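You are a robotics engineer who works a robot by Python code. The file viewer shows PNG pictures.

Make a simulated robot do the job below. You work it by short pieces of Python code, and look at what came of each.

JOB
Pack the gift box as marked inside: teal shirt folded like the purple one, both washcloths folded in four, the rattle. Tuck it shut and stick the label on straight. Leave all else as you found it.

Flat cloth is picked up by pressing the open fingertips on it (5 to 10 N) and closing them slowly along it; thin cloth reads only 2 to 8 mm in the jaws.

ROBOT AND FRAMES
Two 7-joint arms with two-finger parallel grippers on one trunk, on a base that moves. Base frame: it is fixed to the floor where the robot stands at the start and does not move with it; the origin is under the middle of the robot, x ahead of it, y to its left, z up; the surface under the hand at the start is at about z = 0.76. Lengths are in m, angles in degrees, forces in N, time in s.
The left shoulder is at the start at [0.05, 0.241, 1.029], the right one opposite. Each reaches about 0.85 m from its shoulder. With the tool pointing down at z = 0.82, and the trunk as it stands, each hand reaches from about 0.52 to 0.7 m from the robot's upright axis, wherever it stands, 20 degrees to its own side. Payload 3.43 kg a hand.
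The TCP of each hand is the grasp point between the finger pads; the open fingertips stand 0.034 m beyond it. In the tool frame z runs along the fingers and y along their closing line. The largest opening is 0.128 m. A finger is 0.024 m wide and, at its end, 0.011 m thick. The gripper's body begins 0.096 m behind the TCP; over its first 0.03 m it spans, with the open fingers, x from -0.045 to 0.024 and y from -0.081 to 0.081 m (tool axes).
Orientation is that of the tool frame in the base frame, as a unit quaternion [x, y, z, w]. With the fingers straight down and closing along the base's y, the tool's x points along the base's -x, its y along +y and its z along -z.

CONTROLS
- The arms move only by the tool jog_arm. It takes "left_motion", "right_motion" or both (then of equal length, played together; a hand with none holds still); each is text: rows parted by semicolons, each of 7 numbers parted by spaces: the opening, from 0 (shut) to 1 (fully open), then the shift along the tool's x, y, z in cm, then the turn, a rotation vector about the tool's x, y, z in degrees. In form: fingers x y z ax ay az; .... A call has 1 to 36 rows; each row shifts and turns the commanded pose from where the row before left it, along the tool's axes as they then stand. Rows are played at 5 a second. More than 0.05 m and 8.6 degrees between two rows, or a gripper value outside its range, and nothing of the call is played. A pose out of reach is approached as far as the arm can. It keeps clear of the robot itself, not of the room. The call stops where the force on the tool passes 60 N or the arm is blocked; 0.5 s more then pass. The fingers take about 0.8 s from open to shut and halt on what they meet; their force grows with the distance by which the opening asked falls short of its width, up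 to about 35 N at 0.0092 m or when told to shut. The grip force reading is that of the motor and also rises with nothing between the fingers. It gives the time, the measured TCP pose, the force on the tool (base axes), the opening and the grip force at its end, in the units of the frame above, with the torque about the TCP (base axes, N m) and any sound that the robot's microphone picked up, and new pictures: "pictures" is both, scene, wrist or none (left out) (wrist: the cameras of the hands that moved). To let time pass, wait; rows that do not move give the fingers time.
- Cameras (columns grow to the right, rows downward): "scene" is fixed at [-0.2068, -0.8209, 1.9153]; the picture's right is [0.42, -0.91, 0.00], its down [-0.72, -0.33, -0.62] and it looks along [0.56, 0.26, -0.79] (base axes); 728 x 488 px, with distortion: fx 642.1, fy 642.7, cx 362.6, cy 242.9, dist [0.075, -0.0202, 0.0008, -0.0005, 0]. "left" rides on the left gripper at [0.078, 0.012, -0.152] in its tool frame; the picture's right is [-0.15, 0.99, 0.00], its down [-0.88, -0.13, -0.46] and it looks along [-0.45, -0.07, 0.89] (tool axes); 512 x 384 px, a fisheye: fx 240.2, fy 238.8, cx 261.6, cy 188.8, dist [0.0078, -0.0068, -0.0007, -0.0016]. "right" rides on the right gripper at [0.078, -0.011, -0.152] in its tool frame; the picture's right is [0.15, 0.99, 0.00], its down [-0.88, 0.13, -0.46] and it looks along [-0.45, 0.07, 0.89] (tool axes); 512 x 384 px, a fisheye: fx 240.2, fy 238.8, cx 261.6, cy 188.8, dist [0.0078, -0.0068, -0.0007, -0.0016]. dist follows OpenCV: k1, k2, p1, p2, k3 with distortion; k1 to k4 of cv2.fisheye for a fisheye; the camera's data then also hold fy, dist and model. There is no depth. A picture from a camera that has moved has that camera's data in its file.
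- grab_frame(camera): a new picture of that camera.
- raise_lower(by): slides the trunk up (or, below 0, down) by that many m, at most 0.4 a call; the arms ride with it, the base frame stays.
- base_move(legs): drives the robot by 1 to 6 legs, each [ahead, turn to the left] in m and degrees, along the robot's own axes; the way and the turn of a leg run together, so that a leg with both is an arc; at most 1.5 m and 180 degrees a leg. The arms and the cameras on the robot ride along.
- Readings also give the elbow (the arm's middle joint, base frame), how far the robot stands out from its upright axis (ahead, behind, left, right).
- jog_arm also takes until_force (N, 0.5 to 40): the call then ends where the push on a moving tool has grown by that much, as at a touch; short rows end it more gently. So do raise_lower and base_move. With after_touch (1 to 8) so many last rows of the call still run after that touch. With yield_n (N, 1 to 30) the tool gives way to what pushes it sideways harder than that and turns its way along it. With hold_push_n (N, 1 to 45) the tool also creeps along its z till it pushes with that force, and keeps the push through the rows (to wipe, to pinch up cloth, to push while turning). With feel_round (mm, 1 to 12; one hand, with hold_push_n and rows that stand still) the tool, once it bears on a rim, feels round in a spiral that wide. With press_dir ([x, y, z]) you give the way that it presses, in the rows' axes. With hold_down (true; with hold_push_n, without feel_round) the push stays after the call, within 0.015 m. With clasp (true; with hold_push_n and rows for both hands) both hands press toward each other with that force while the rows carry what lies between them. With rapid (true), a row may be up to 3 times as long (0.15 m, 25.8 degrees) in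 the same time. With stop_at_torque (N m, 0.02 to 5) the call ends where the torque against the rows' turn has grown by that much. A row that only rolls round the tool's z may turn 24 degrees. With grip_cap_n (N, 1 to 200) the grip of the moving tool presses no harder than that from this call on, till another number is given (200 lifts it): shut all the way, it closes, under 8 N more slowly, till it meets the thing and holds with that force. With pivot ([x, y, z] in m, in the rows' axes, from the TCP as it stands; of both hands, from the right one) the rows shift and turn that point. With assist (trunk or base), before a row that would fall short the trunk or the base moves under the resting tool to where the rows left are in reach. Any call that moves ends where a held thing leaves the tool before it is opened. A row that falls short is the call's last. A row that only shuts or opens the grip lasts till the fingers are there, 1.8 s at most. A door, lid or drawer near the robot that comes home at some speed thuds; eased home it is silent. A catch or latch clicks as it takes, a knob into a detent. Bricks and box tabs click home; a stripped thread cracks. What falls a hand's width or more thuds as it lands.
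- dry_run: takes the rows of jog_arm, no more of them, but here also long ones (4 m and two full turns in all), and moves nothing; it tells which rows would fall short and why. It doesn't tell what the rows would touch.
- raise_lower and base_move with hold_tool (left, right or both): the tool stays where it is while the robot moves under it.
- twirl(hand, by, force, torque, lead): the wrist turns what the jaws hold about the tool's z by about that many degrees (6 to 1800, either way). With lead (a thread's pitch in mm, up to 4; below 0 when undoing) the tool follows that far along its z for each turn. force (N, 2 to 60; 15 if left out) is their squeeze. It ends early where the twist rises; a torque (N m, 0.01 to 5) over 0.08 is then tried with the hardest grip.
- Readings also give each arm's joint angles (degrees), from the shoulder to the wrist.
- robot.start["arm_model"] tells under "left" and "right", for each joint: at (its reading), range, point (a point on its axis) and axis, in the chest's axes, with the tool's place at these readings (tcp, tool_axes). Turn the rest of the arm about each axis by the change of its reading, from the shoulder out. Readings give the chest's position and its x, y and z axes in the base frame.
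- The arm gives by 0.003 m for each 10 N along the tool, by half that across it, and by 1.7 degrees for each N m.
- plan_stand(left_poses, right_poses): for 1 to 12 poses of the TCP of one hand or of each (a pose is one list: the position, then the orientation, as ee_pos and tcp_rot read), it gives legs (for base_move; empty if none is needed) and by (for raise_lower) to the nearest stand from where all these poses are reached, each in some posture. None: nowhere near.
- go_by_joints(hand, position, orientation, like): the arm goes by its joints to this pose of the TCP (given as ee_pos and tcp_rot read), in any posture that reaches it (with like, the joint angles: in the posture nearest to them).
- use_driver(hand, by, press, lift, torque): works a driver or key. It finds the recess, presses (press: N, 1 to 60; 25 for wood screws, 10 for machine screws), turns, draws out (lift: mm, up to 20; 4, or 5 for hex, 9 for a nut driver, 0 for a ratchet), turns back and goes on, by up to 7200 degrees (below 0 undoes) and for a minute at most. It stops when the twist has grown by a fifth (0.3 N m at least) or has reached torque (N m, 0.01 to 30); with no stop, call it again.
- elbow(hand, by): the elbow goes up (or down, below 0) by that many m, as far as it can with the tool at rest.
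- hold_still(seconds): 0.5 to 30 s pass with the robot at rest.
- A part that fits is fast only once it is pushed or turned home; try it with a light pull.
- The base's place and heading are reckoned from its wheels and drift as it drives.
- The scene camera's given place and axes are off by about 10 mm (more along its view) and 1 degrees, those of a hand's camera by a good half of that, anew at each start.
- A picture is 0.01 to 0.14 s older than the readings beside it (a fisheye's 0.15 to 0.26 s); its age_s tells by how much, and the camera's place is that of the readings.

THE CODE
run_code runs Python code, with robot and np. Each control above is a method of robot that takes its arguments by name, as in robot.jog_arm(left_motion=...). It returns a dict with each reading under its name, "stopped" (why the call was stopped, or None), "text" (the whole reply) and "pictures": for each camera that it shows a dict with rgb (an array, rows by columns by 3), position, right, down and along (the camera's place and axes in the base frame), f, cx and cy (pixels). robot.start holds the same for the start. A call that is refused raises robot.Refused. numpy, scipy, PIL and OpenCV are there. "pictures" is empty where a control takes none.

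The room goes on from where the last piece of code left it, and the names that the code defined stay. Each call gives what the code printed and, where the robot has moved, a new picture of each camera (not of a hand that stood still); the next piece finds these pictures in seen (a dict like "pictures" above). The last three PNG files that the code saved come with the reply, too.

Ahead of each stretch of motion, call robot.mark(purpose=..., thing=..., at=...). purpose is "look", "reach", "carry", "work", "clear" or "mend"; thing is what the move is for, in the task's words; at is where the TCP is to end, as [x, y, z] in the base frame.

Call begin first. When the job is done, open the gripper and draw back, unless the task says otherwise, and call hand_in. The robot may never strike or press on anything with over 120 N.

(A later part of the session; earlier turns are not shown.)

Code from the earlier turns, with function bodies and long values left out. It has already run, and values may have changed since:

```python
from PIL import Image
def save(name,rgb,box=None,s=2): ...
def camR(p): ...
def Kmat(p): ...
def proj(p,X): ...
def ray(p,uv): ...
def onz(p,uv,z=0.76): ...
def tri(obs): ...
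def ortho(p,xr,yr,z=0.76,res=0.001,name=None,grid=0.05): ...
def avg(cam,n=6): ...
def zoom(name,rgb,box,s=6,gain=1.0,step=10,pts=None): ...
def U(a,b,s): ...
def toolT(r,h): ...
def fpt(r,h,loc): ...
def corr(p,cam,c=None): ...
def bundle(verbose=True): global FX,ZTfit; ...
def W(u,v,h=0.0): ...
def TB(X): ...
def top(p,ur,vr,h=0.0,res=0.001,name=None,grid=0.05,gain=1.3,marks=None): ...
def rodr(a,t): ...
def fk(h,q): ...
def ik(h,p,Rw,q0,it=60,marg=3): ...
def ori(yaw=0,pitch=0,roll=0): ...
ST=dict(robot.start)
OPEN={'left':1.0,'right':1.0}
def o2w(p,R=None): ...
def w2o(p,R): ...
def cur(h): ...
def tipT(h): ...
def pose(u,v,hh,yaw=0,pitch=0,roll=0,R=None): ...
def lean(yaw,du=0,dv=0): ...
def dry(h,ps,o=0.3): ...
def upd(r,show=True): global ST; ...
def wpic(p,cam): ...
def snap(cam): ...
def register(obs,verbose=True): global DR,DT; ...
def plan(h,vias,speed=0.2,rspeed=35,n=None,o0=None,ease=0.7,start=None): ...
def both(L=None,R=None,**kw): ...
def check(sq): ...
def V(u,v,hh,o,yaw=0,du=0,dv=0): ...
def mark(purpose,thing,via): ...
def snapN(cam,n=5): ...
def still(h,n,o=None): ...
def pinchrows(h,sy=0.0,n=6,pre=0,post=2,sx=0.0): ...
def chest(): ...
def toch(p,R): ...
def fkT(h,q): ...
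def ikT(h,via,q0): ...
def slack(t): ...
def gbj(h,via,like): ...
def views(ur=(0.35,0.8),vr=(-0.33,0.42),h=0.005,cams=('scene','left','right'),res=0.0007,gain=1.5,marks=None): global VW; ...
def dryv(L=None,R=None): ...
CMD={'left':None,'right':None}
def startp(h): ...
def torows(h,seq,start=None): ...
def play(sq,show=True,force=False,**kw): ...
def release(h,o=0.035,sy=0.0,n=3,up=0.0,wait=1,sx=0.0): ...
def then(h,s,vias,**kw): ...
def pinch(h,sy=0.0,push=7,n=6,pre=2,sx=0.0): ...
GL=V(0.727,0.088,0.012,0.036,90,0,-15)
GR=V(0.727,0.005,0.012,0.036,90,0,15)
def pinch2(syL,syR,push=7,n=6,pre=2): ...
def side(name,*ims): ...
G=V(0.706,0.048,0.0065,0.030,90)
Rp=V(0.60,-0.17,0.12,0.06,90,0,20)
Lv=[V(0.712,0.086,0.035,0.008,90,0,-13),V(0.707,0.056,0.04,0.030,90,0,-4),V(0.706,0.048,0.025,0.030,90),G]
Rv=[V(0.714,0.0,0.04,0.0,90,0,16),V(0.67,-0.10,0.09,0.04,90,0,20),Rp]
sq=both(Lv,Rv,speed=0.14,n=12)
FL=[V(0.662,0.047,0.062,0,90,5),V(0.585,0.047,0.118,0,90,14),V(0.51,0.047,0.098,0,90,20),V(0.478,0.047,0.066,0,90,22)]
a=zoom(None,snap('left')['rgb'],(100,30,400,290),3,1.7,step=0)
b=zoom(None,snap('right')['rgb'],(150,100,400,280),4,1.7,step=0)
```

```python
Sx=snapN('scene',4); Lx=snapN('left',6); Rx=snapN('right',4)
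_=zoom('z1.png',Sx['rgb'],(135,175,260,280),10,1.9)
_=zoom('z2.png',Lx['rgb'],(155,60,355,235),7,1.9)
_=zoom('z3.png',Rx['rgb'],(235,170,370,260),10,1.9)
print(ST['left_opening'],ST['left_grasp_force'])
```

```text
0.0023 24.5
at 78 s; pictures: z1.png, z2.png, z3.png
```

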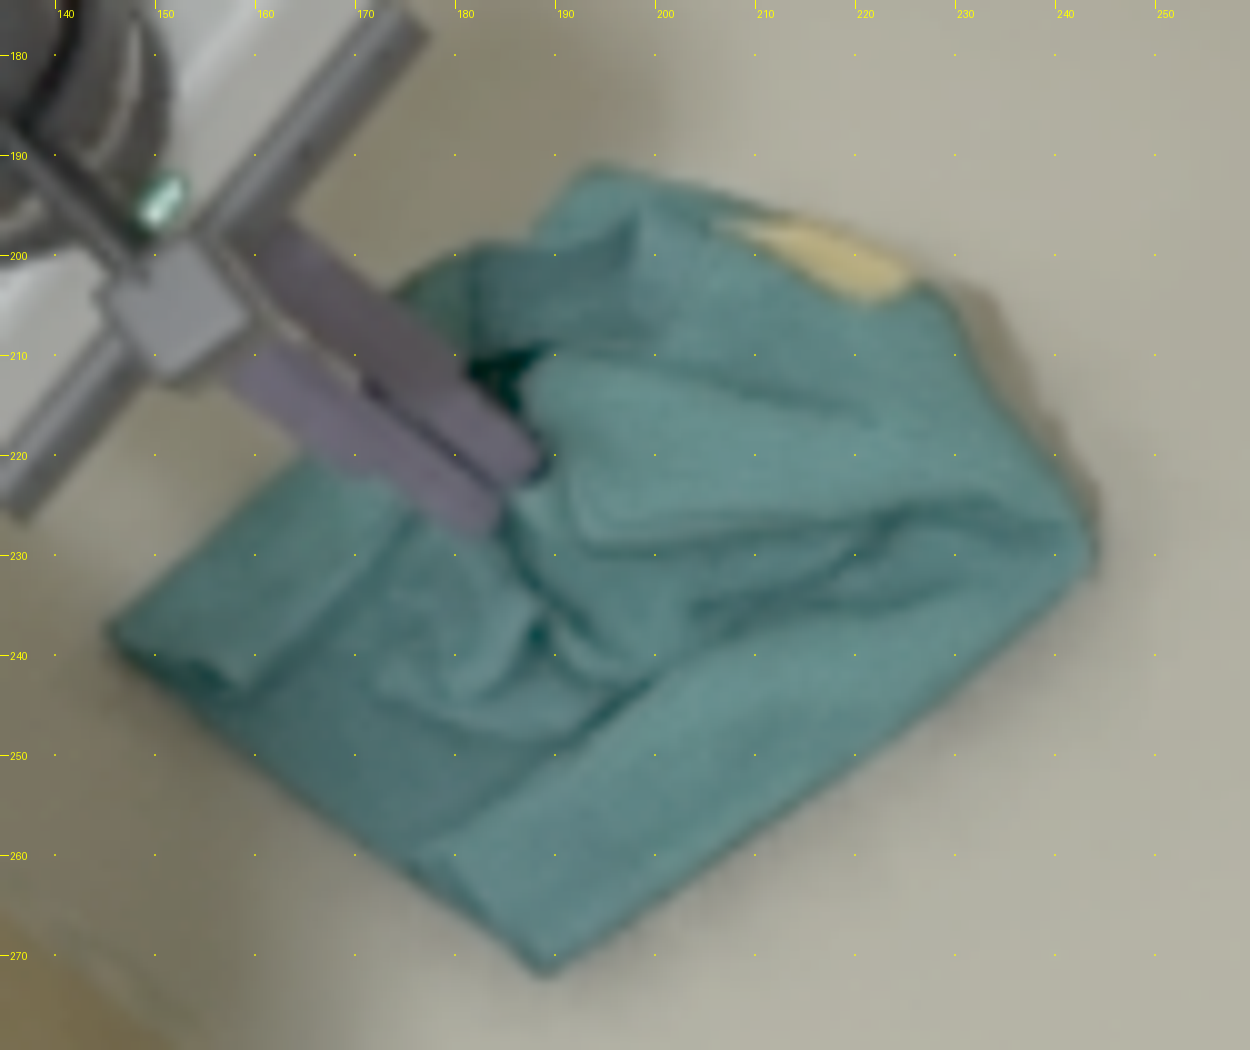

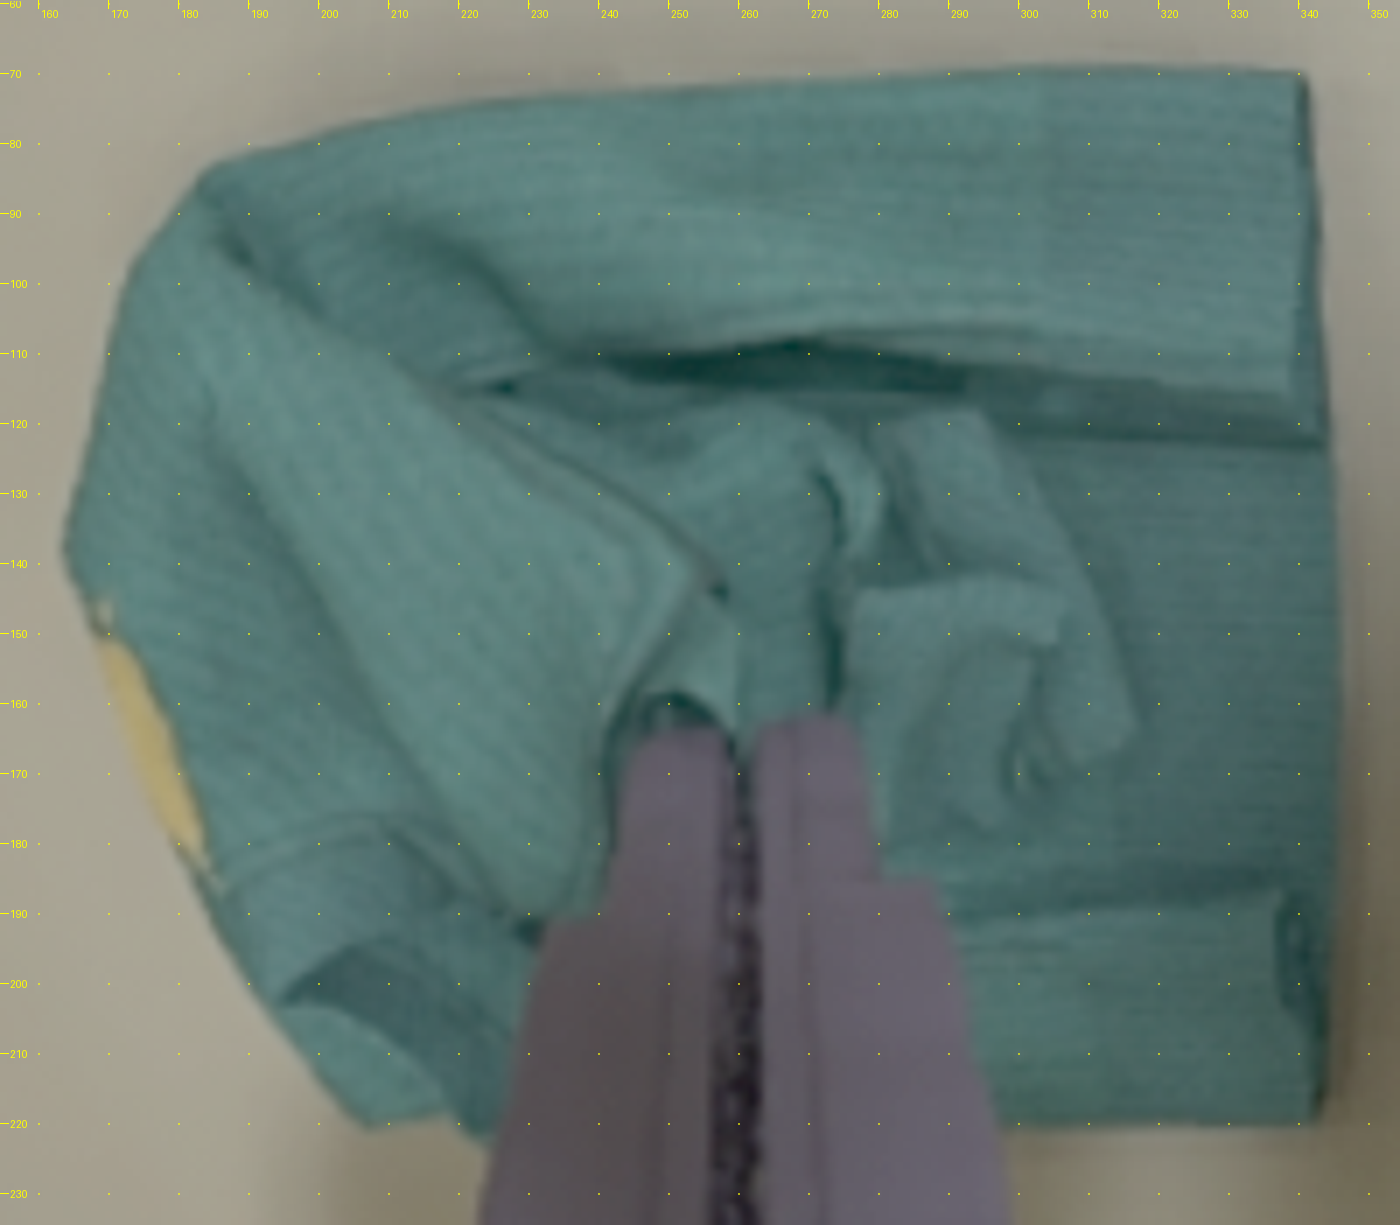

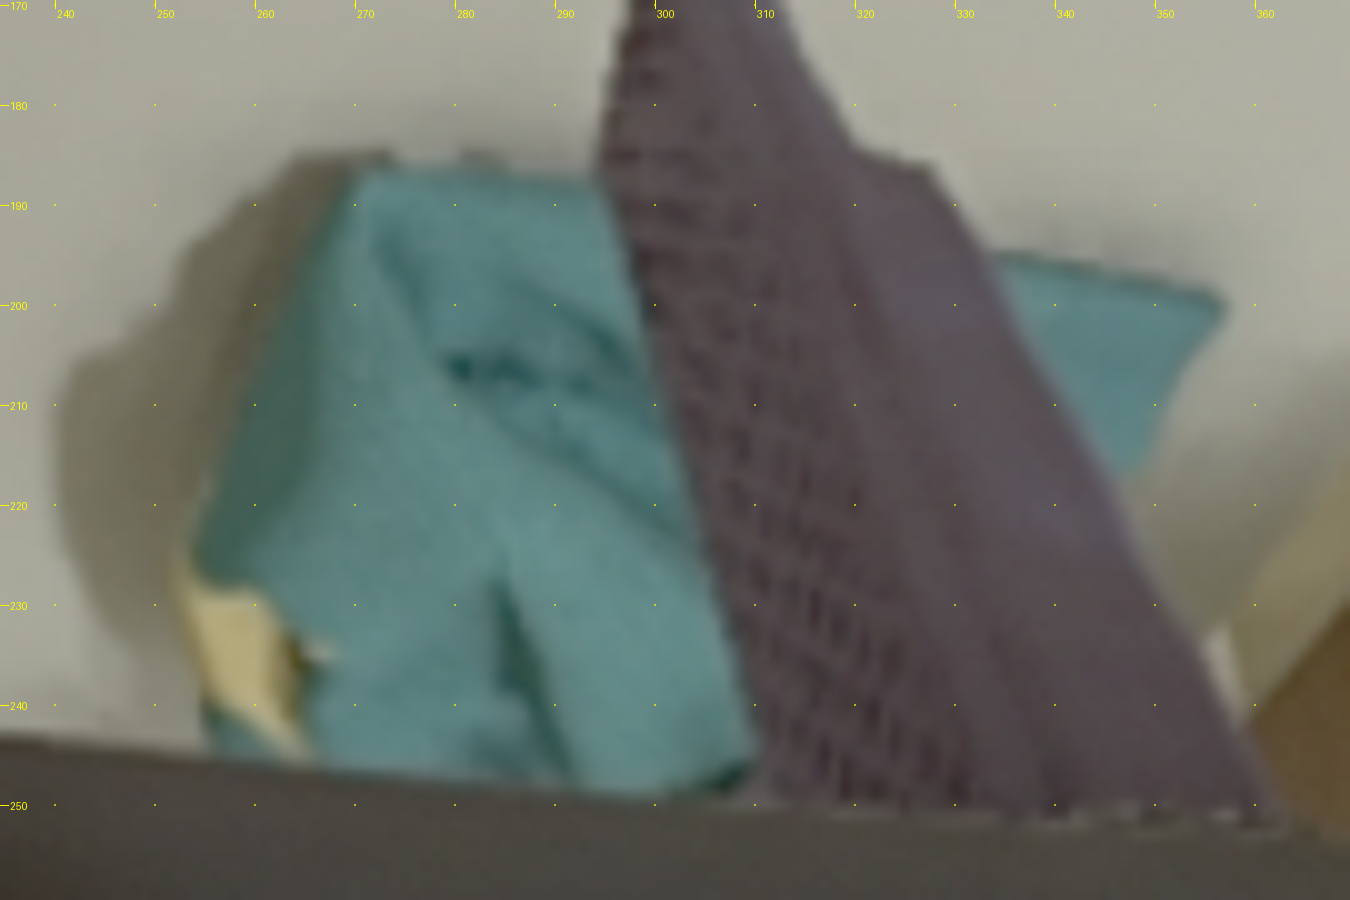

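```python
UN=[V(0.515,0.040,0.108,0,90,20),V(0.59,0.032,0.132,0,90,13),V(0.668,0.026,0.082,0,90,5),V(0.695,0.024,0.045,0,90,2)]
mark('mend','teal shirt',V(0.69,0.02,0.015,0,90)); r=play(both(UN,None,speed=0.10))
def trio(sb=(135,140,300,280),lb=(130,30,430,280),rb=(150,130,400,270),gain=1.8):
    global Sx,Lx,Rx
    Sx=snapN('scene',3); Lx=snapN('left',3); Rx=snapN('right',3)
    for nm,p,b in(('z1.png',Sx,sb),('z2.png',Lx,lb),('z3.png',Rx,rb)):
        if b: zoom(nm,p['rgb'],b,max(2,int(1300/(b[2]-b[0]))),gain)
trio()
```

```text
t 81.2 stopped None {}
   left tip [0.6941 0.0255 0.0418] open 0.0023 F [ 0.3  0.3 -0.8] err mm [-0.8  1.6 -3.2] deg 0.26 rows 16 q [97.0, 2.0, -93.0, 52.0, -84.0, 90.0, -40.0]
at 81 s; pictures: scene, left, z1.png, z2.png, z3.png
```

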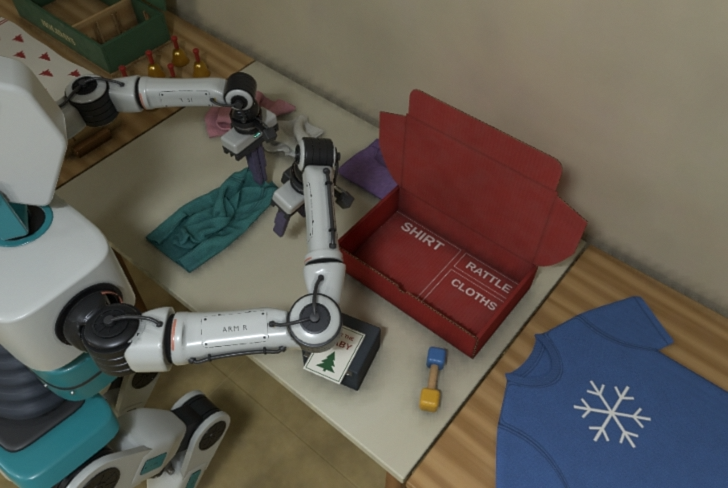

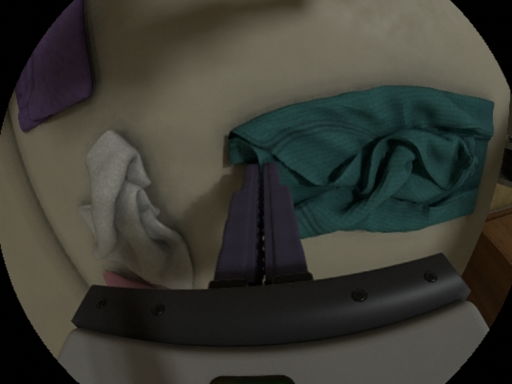

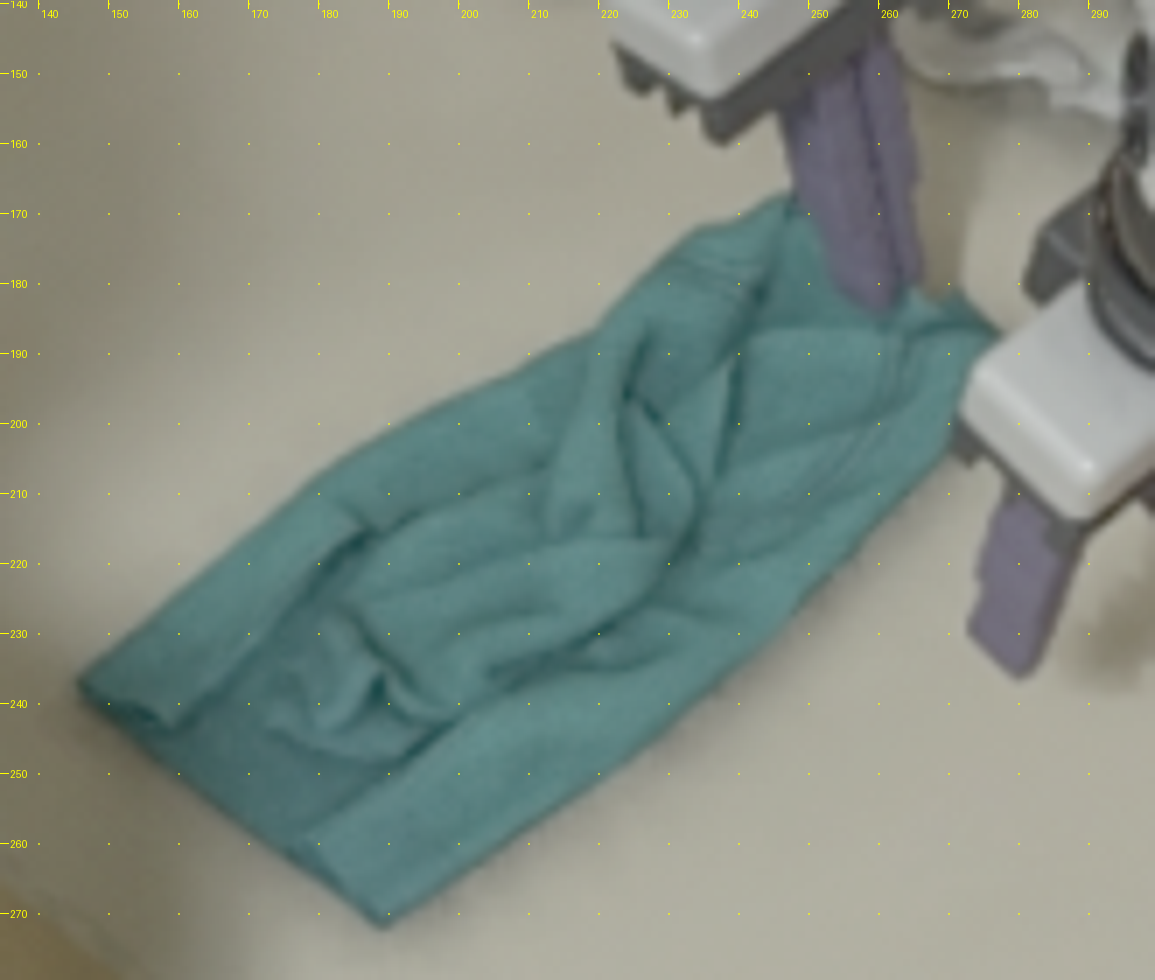

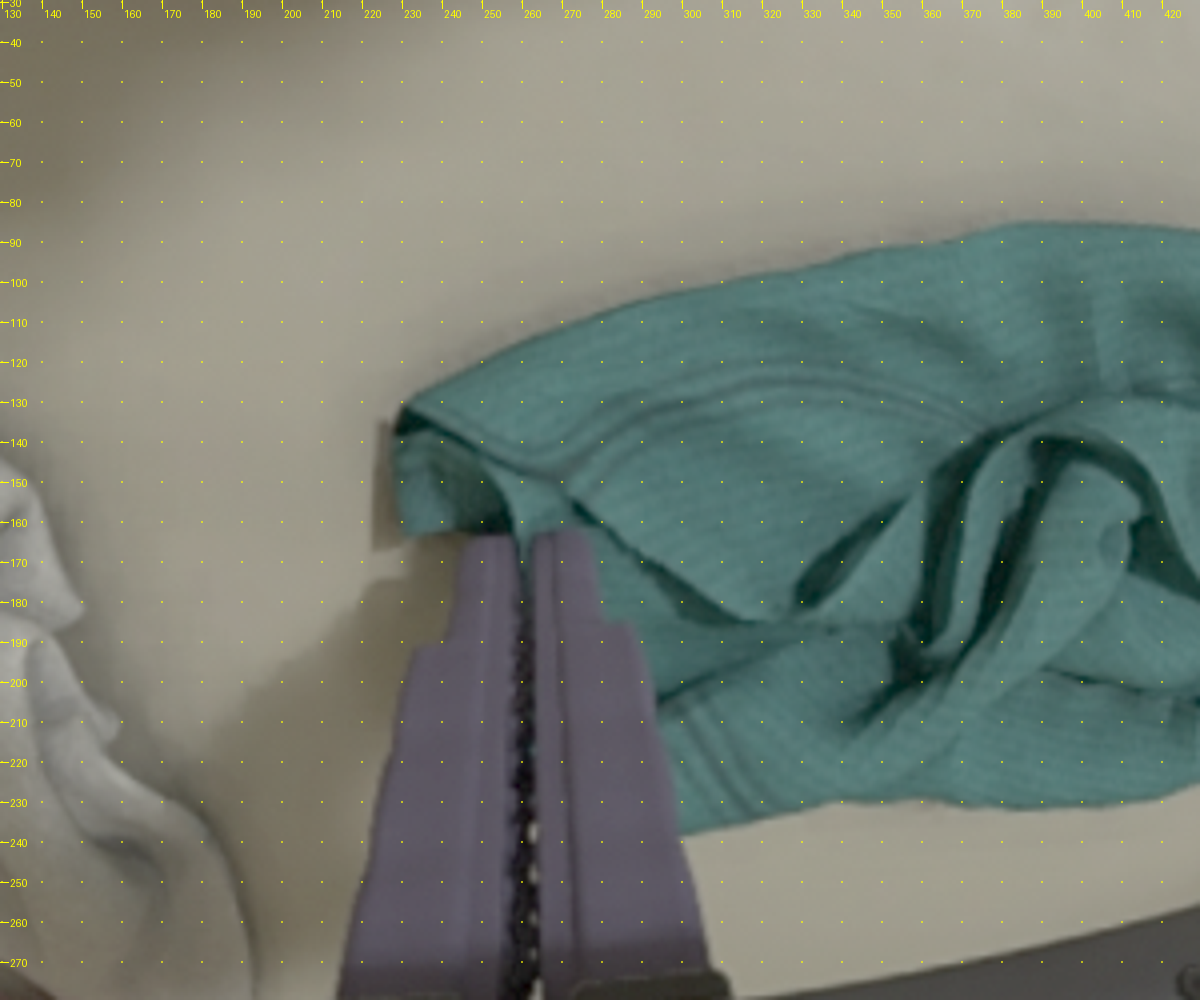

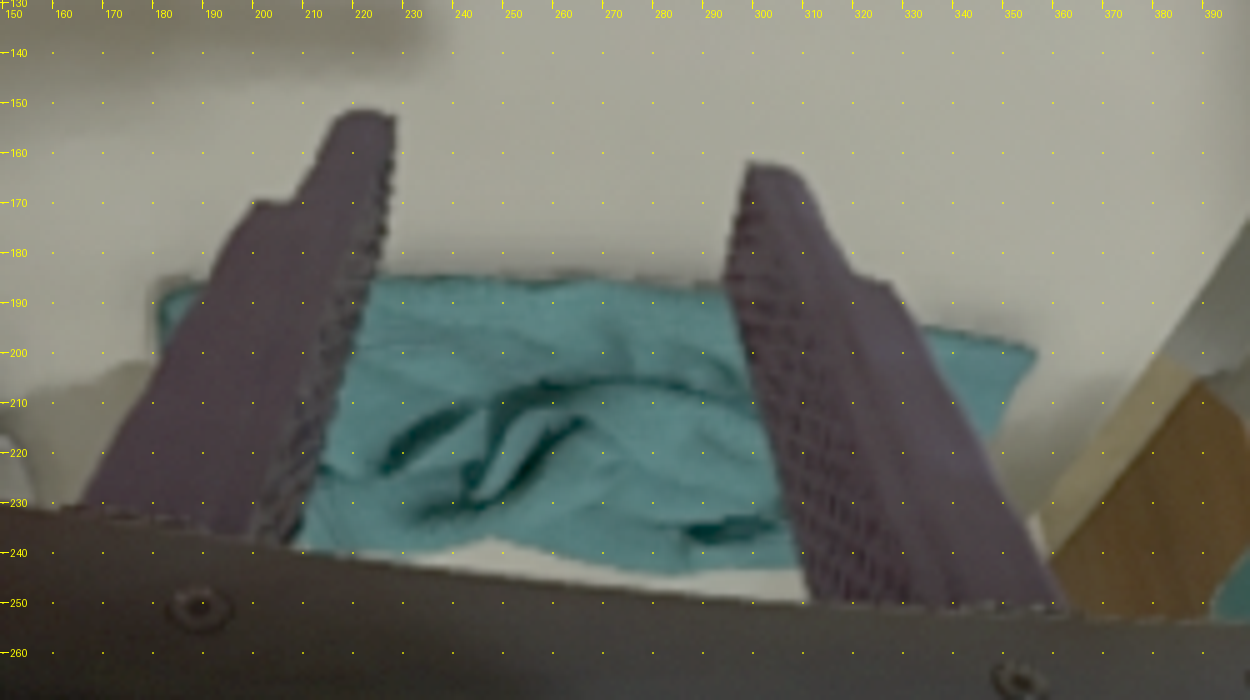

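```python
D=V(0.690,0.026,0.017,0,90)
s=plan('left',[D],speed=0.08)
p0,R0=s[-1][:2]
s+=[(p0,R0,0.08),(p0,R0,0.16),(p0,R0,0.16)]
HL=V(0.47,0.104,0.10,0.036,90,0,-10); HR=V(0.47,-0.012,0.10,0.036,90,0,10)
s=then('left',s,[V(0.685,0.032,0.06,0.024,90,0,-1),V(0.60,0.08,0.11,0.036,90,0,-8),HL],speed=0.18)
k=8
sr=[(*startp('right'),OPEN['right'])]*k
sr+=plan('right',[V(0.52,-0.10,0.12,0.04,90,0,14),HR],n=len(s)-k)
mark('mend','teal shirt',HL); r=play({'left':s,'right':sr})
views(ur=(0.37,0.78),vr=(-0.12,0.25),res=0.0004,cams=('scene','left','right'))
```

```text
t 85.9 stopped None {}
   left tip [0.4689 0.1066 0.0971] open 0.0354 F [ 0.7 -0.4 -0.2] err mm [-0.9  2.8 -3. ] deg 0.46 rows 16 q [102.0, 42.0, -84.0, 122.0, -73.0, 87.0, -8.0]
   right tip [ 0.4693 -0.0102  0.099 ] open 0.0363 F [-0.  -0.2 -0.7] err mm [-0.7  1.7 -1. ] deg 0.34 rows 16 q [94.0, 27.0, -75.0, 116.0, 101.0, -93.0, 0.0]
at 86 s; pictures: scene, right, left, o1.png, o2.png, o3.png
```

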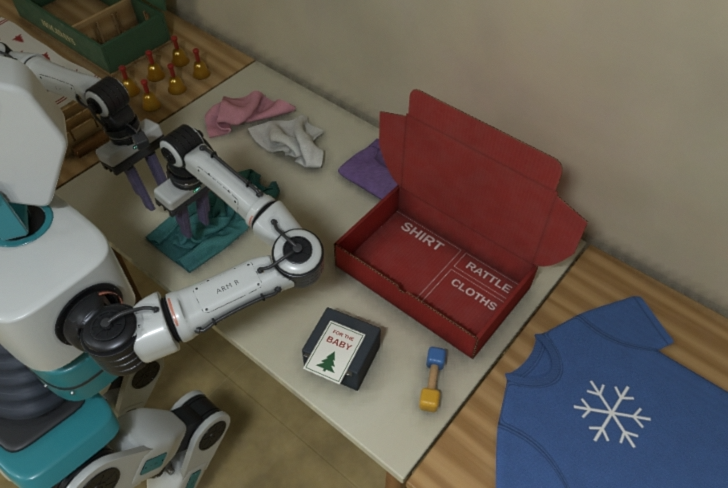

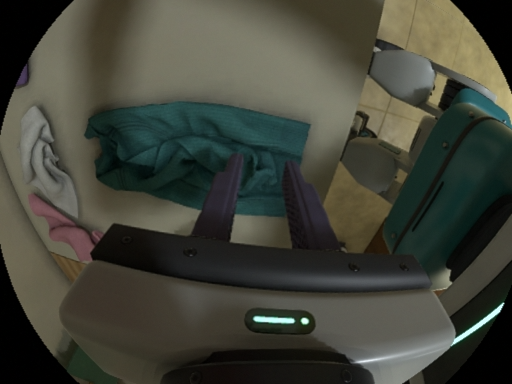

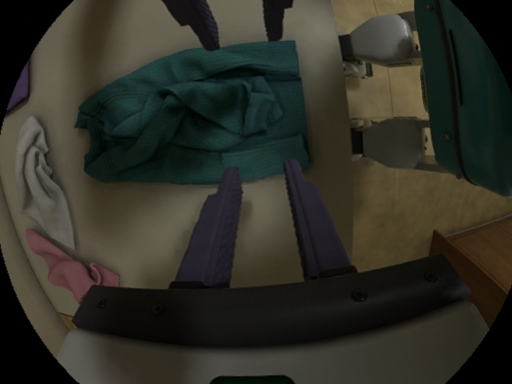

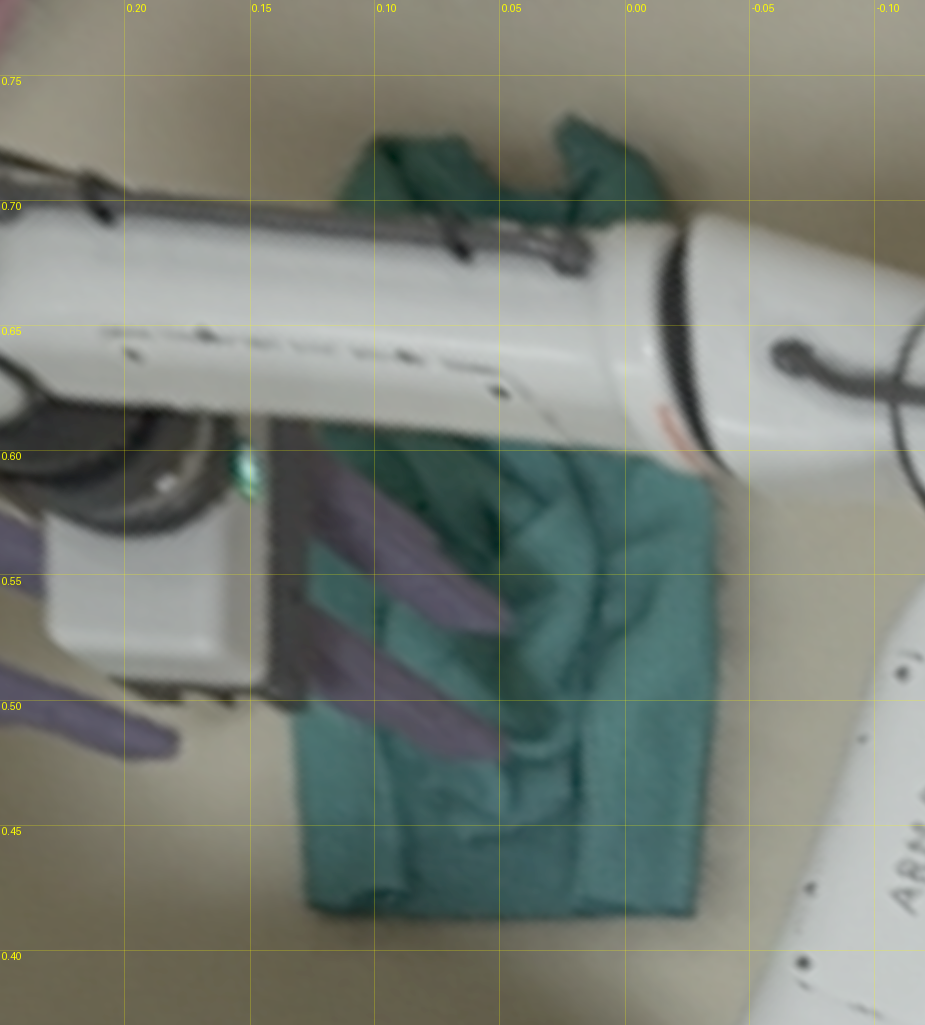

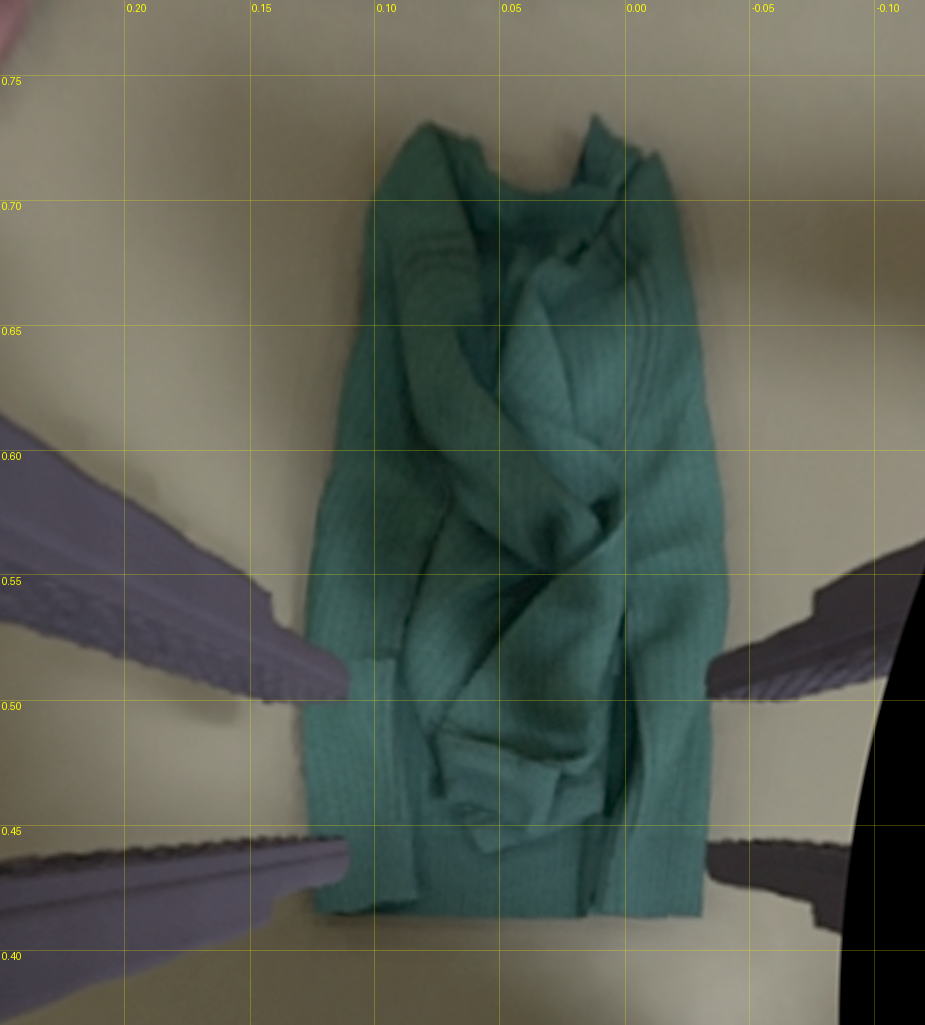

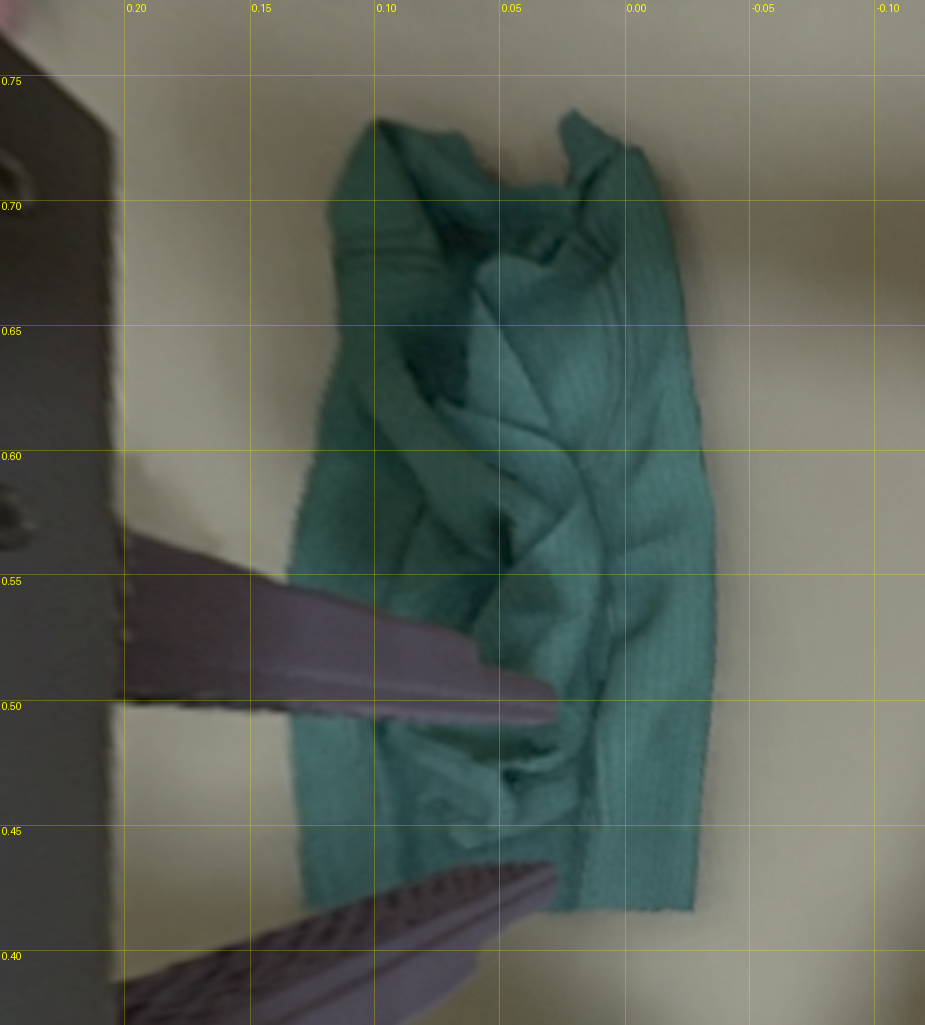

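```python
GL=V(0.441,0.109,0.011,0.034,90,0,-7); GR=V(0.441,-0.013,0.011,0.034,90,0,7)
def two(u,h,o=0,du=0,vl=0.109,vr=-0.013,ln=7): return V(u,vl,h,o,90,du,-ln),V(u,vr,h,o,90,du,ln)
P=[two(0.49,0.065),two(0.58,0.128,du=4),two(0.665,0.09,du=8),two(0.705,0.04,du=8)]
t=dryv([GL]+[p[0] for p in P],[GR]+[p[1] for p in P]); print(t); assert 'every row' in t
mark('reach','teal shirt',GL)
a,b=two(0.442,0.04,0.034)
r=play(both([a,GL],[b,GR],speed=0.12))
r=pinch2(-0.014,-0.014,push=9,pre=3)
trio(sb=None,lb=(150,20,380,240),rb=(150,80,380,260))
```

```text
every row is in reach
t 88.0 stopped None {}
   left tip [0.4395 0.1117 0.0082] open 0.0346 F [0.3 1.  1.5] err mm [-1.4  2.9 -2.8] deg 0.42 rows 6 q [95.0, 41.0, -93.0, 130.0, -87.0, 80.0, -1.0]
   right tip [ 0.4396 -0.0119  0.0108] open 0.034 F [ 0.5  0.3 -0.2] err mm [-1.3  1.1 -0.2] deg 0.34 rows 6 q [86.0, 26.0, -84.0, 123.0, 89.0, -88.0, 7.0]
pinch left stopped None tip [0.4515 0.1093 0.0065] open 0.0024 grip 30.9 F [-1.7, 0.5, 9.6]
pinch right stopped None tip [ 0.4534 -0.011   0.0064] open 0.0029 grip 31.9 F [-1.2, 1.8, 9.3]
at 90 s; pictures: scene, right, left, z2.png, z3.png
```

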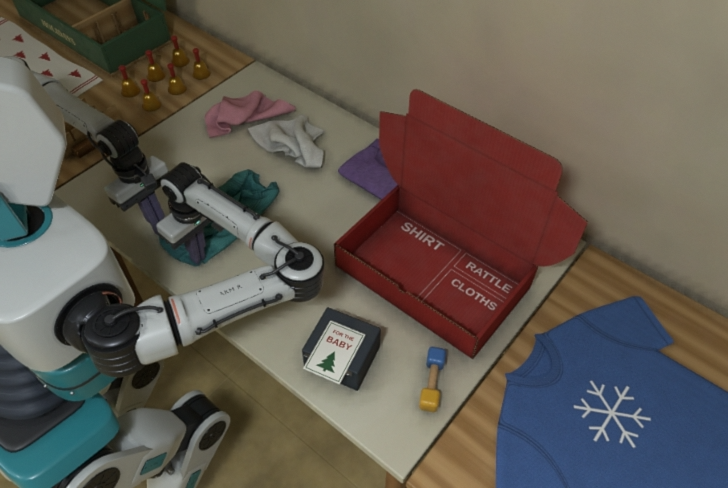

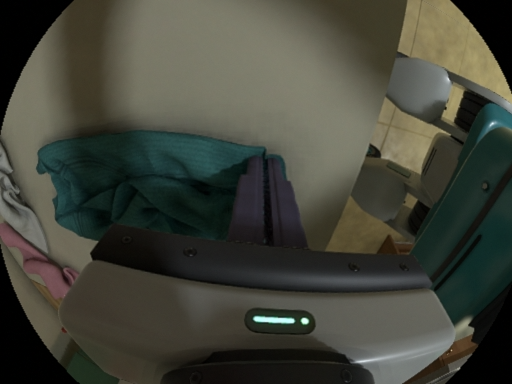

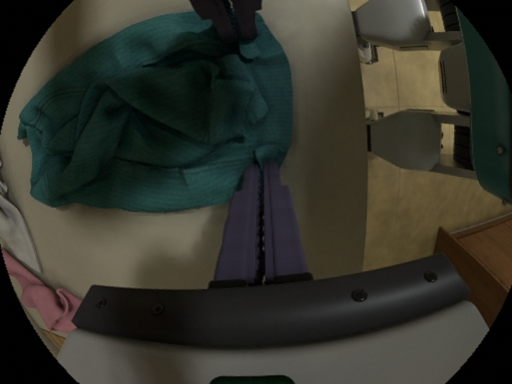

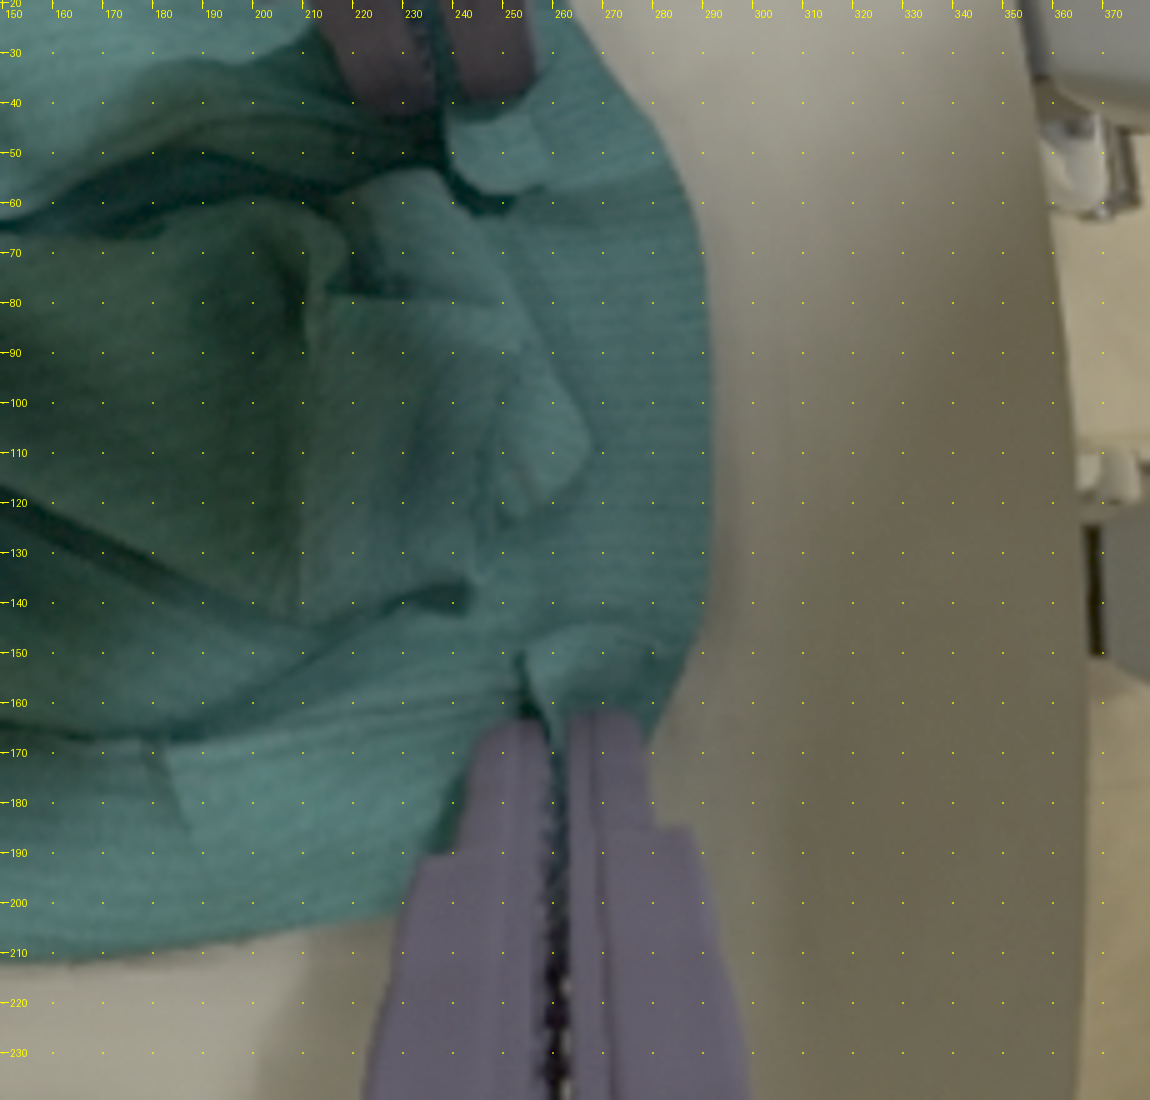

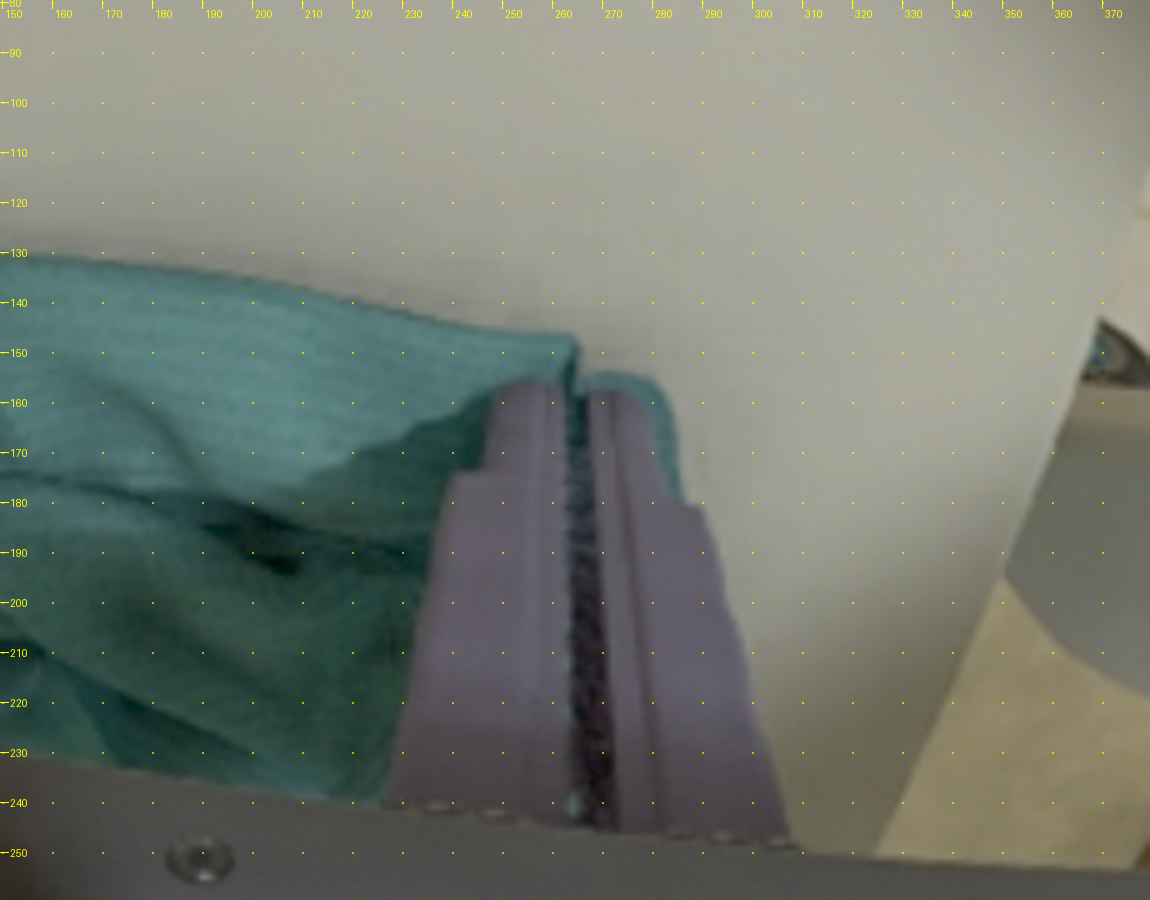

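```python
P=[two(0.485,0.058,vl=0.108,vr=-0.012),two(0.545,0.112,du=3,vl=0.108,vr=-0.012),two(0.60,0.125,du=5,vl=0.108,vr=-0.012)]
mark('work','teal shirt',two(0.705,0.04)[0])
r=play(both([p[0] for p in P],[p[1] for p in P],speed=0.10))
trio(sb=(135,140,300,280),lb=(80,0,420,260),rb=(120,60,420,260))
```

```text
t 93.2 stopped None {}
   left tip [0.6026 0.109  0.122 ] open 0.0024 F [-0.4 -0.2 -0.1] err mm [ 2.6  0.8 -3. ] deg 0.41 rows 12 q [104.0, 32.0, -86.0, 95.0, -79.0, 92.0, -25.0]
   right tip [ 0.6006 -0.0117  0.1242] open 0.003 F [-0.1 -0.5 -0.3] err mm [ 0.7  0.4 -0.8] deg 0.35 rows 12 q [98.0, 19.0, -78.0, 88.0, 95.0, -97.0, -20.0]
at 93 s; pictures: scene, right, left, z1.png, z2.png, z3.png
```

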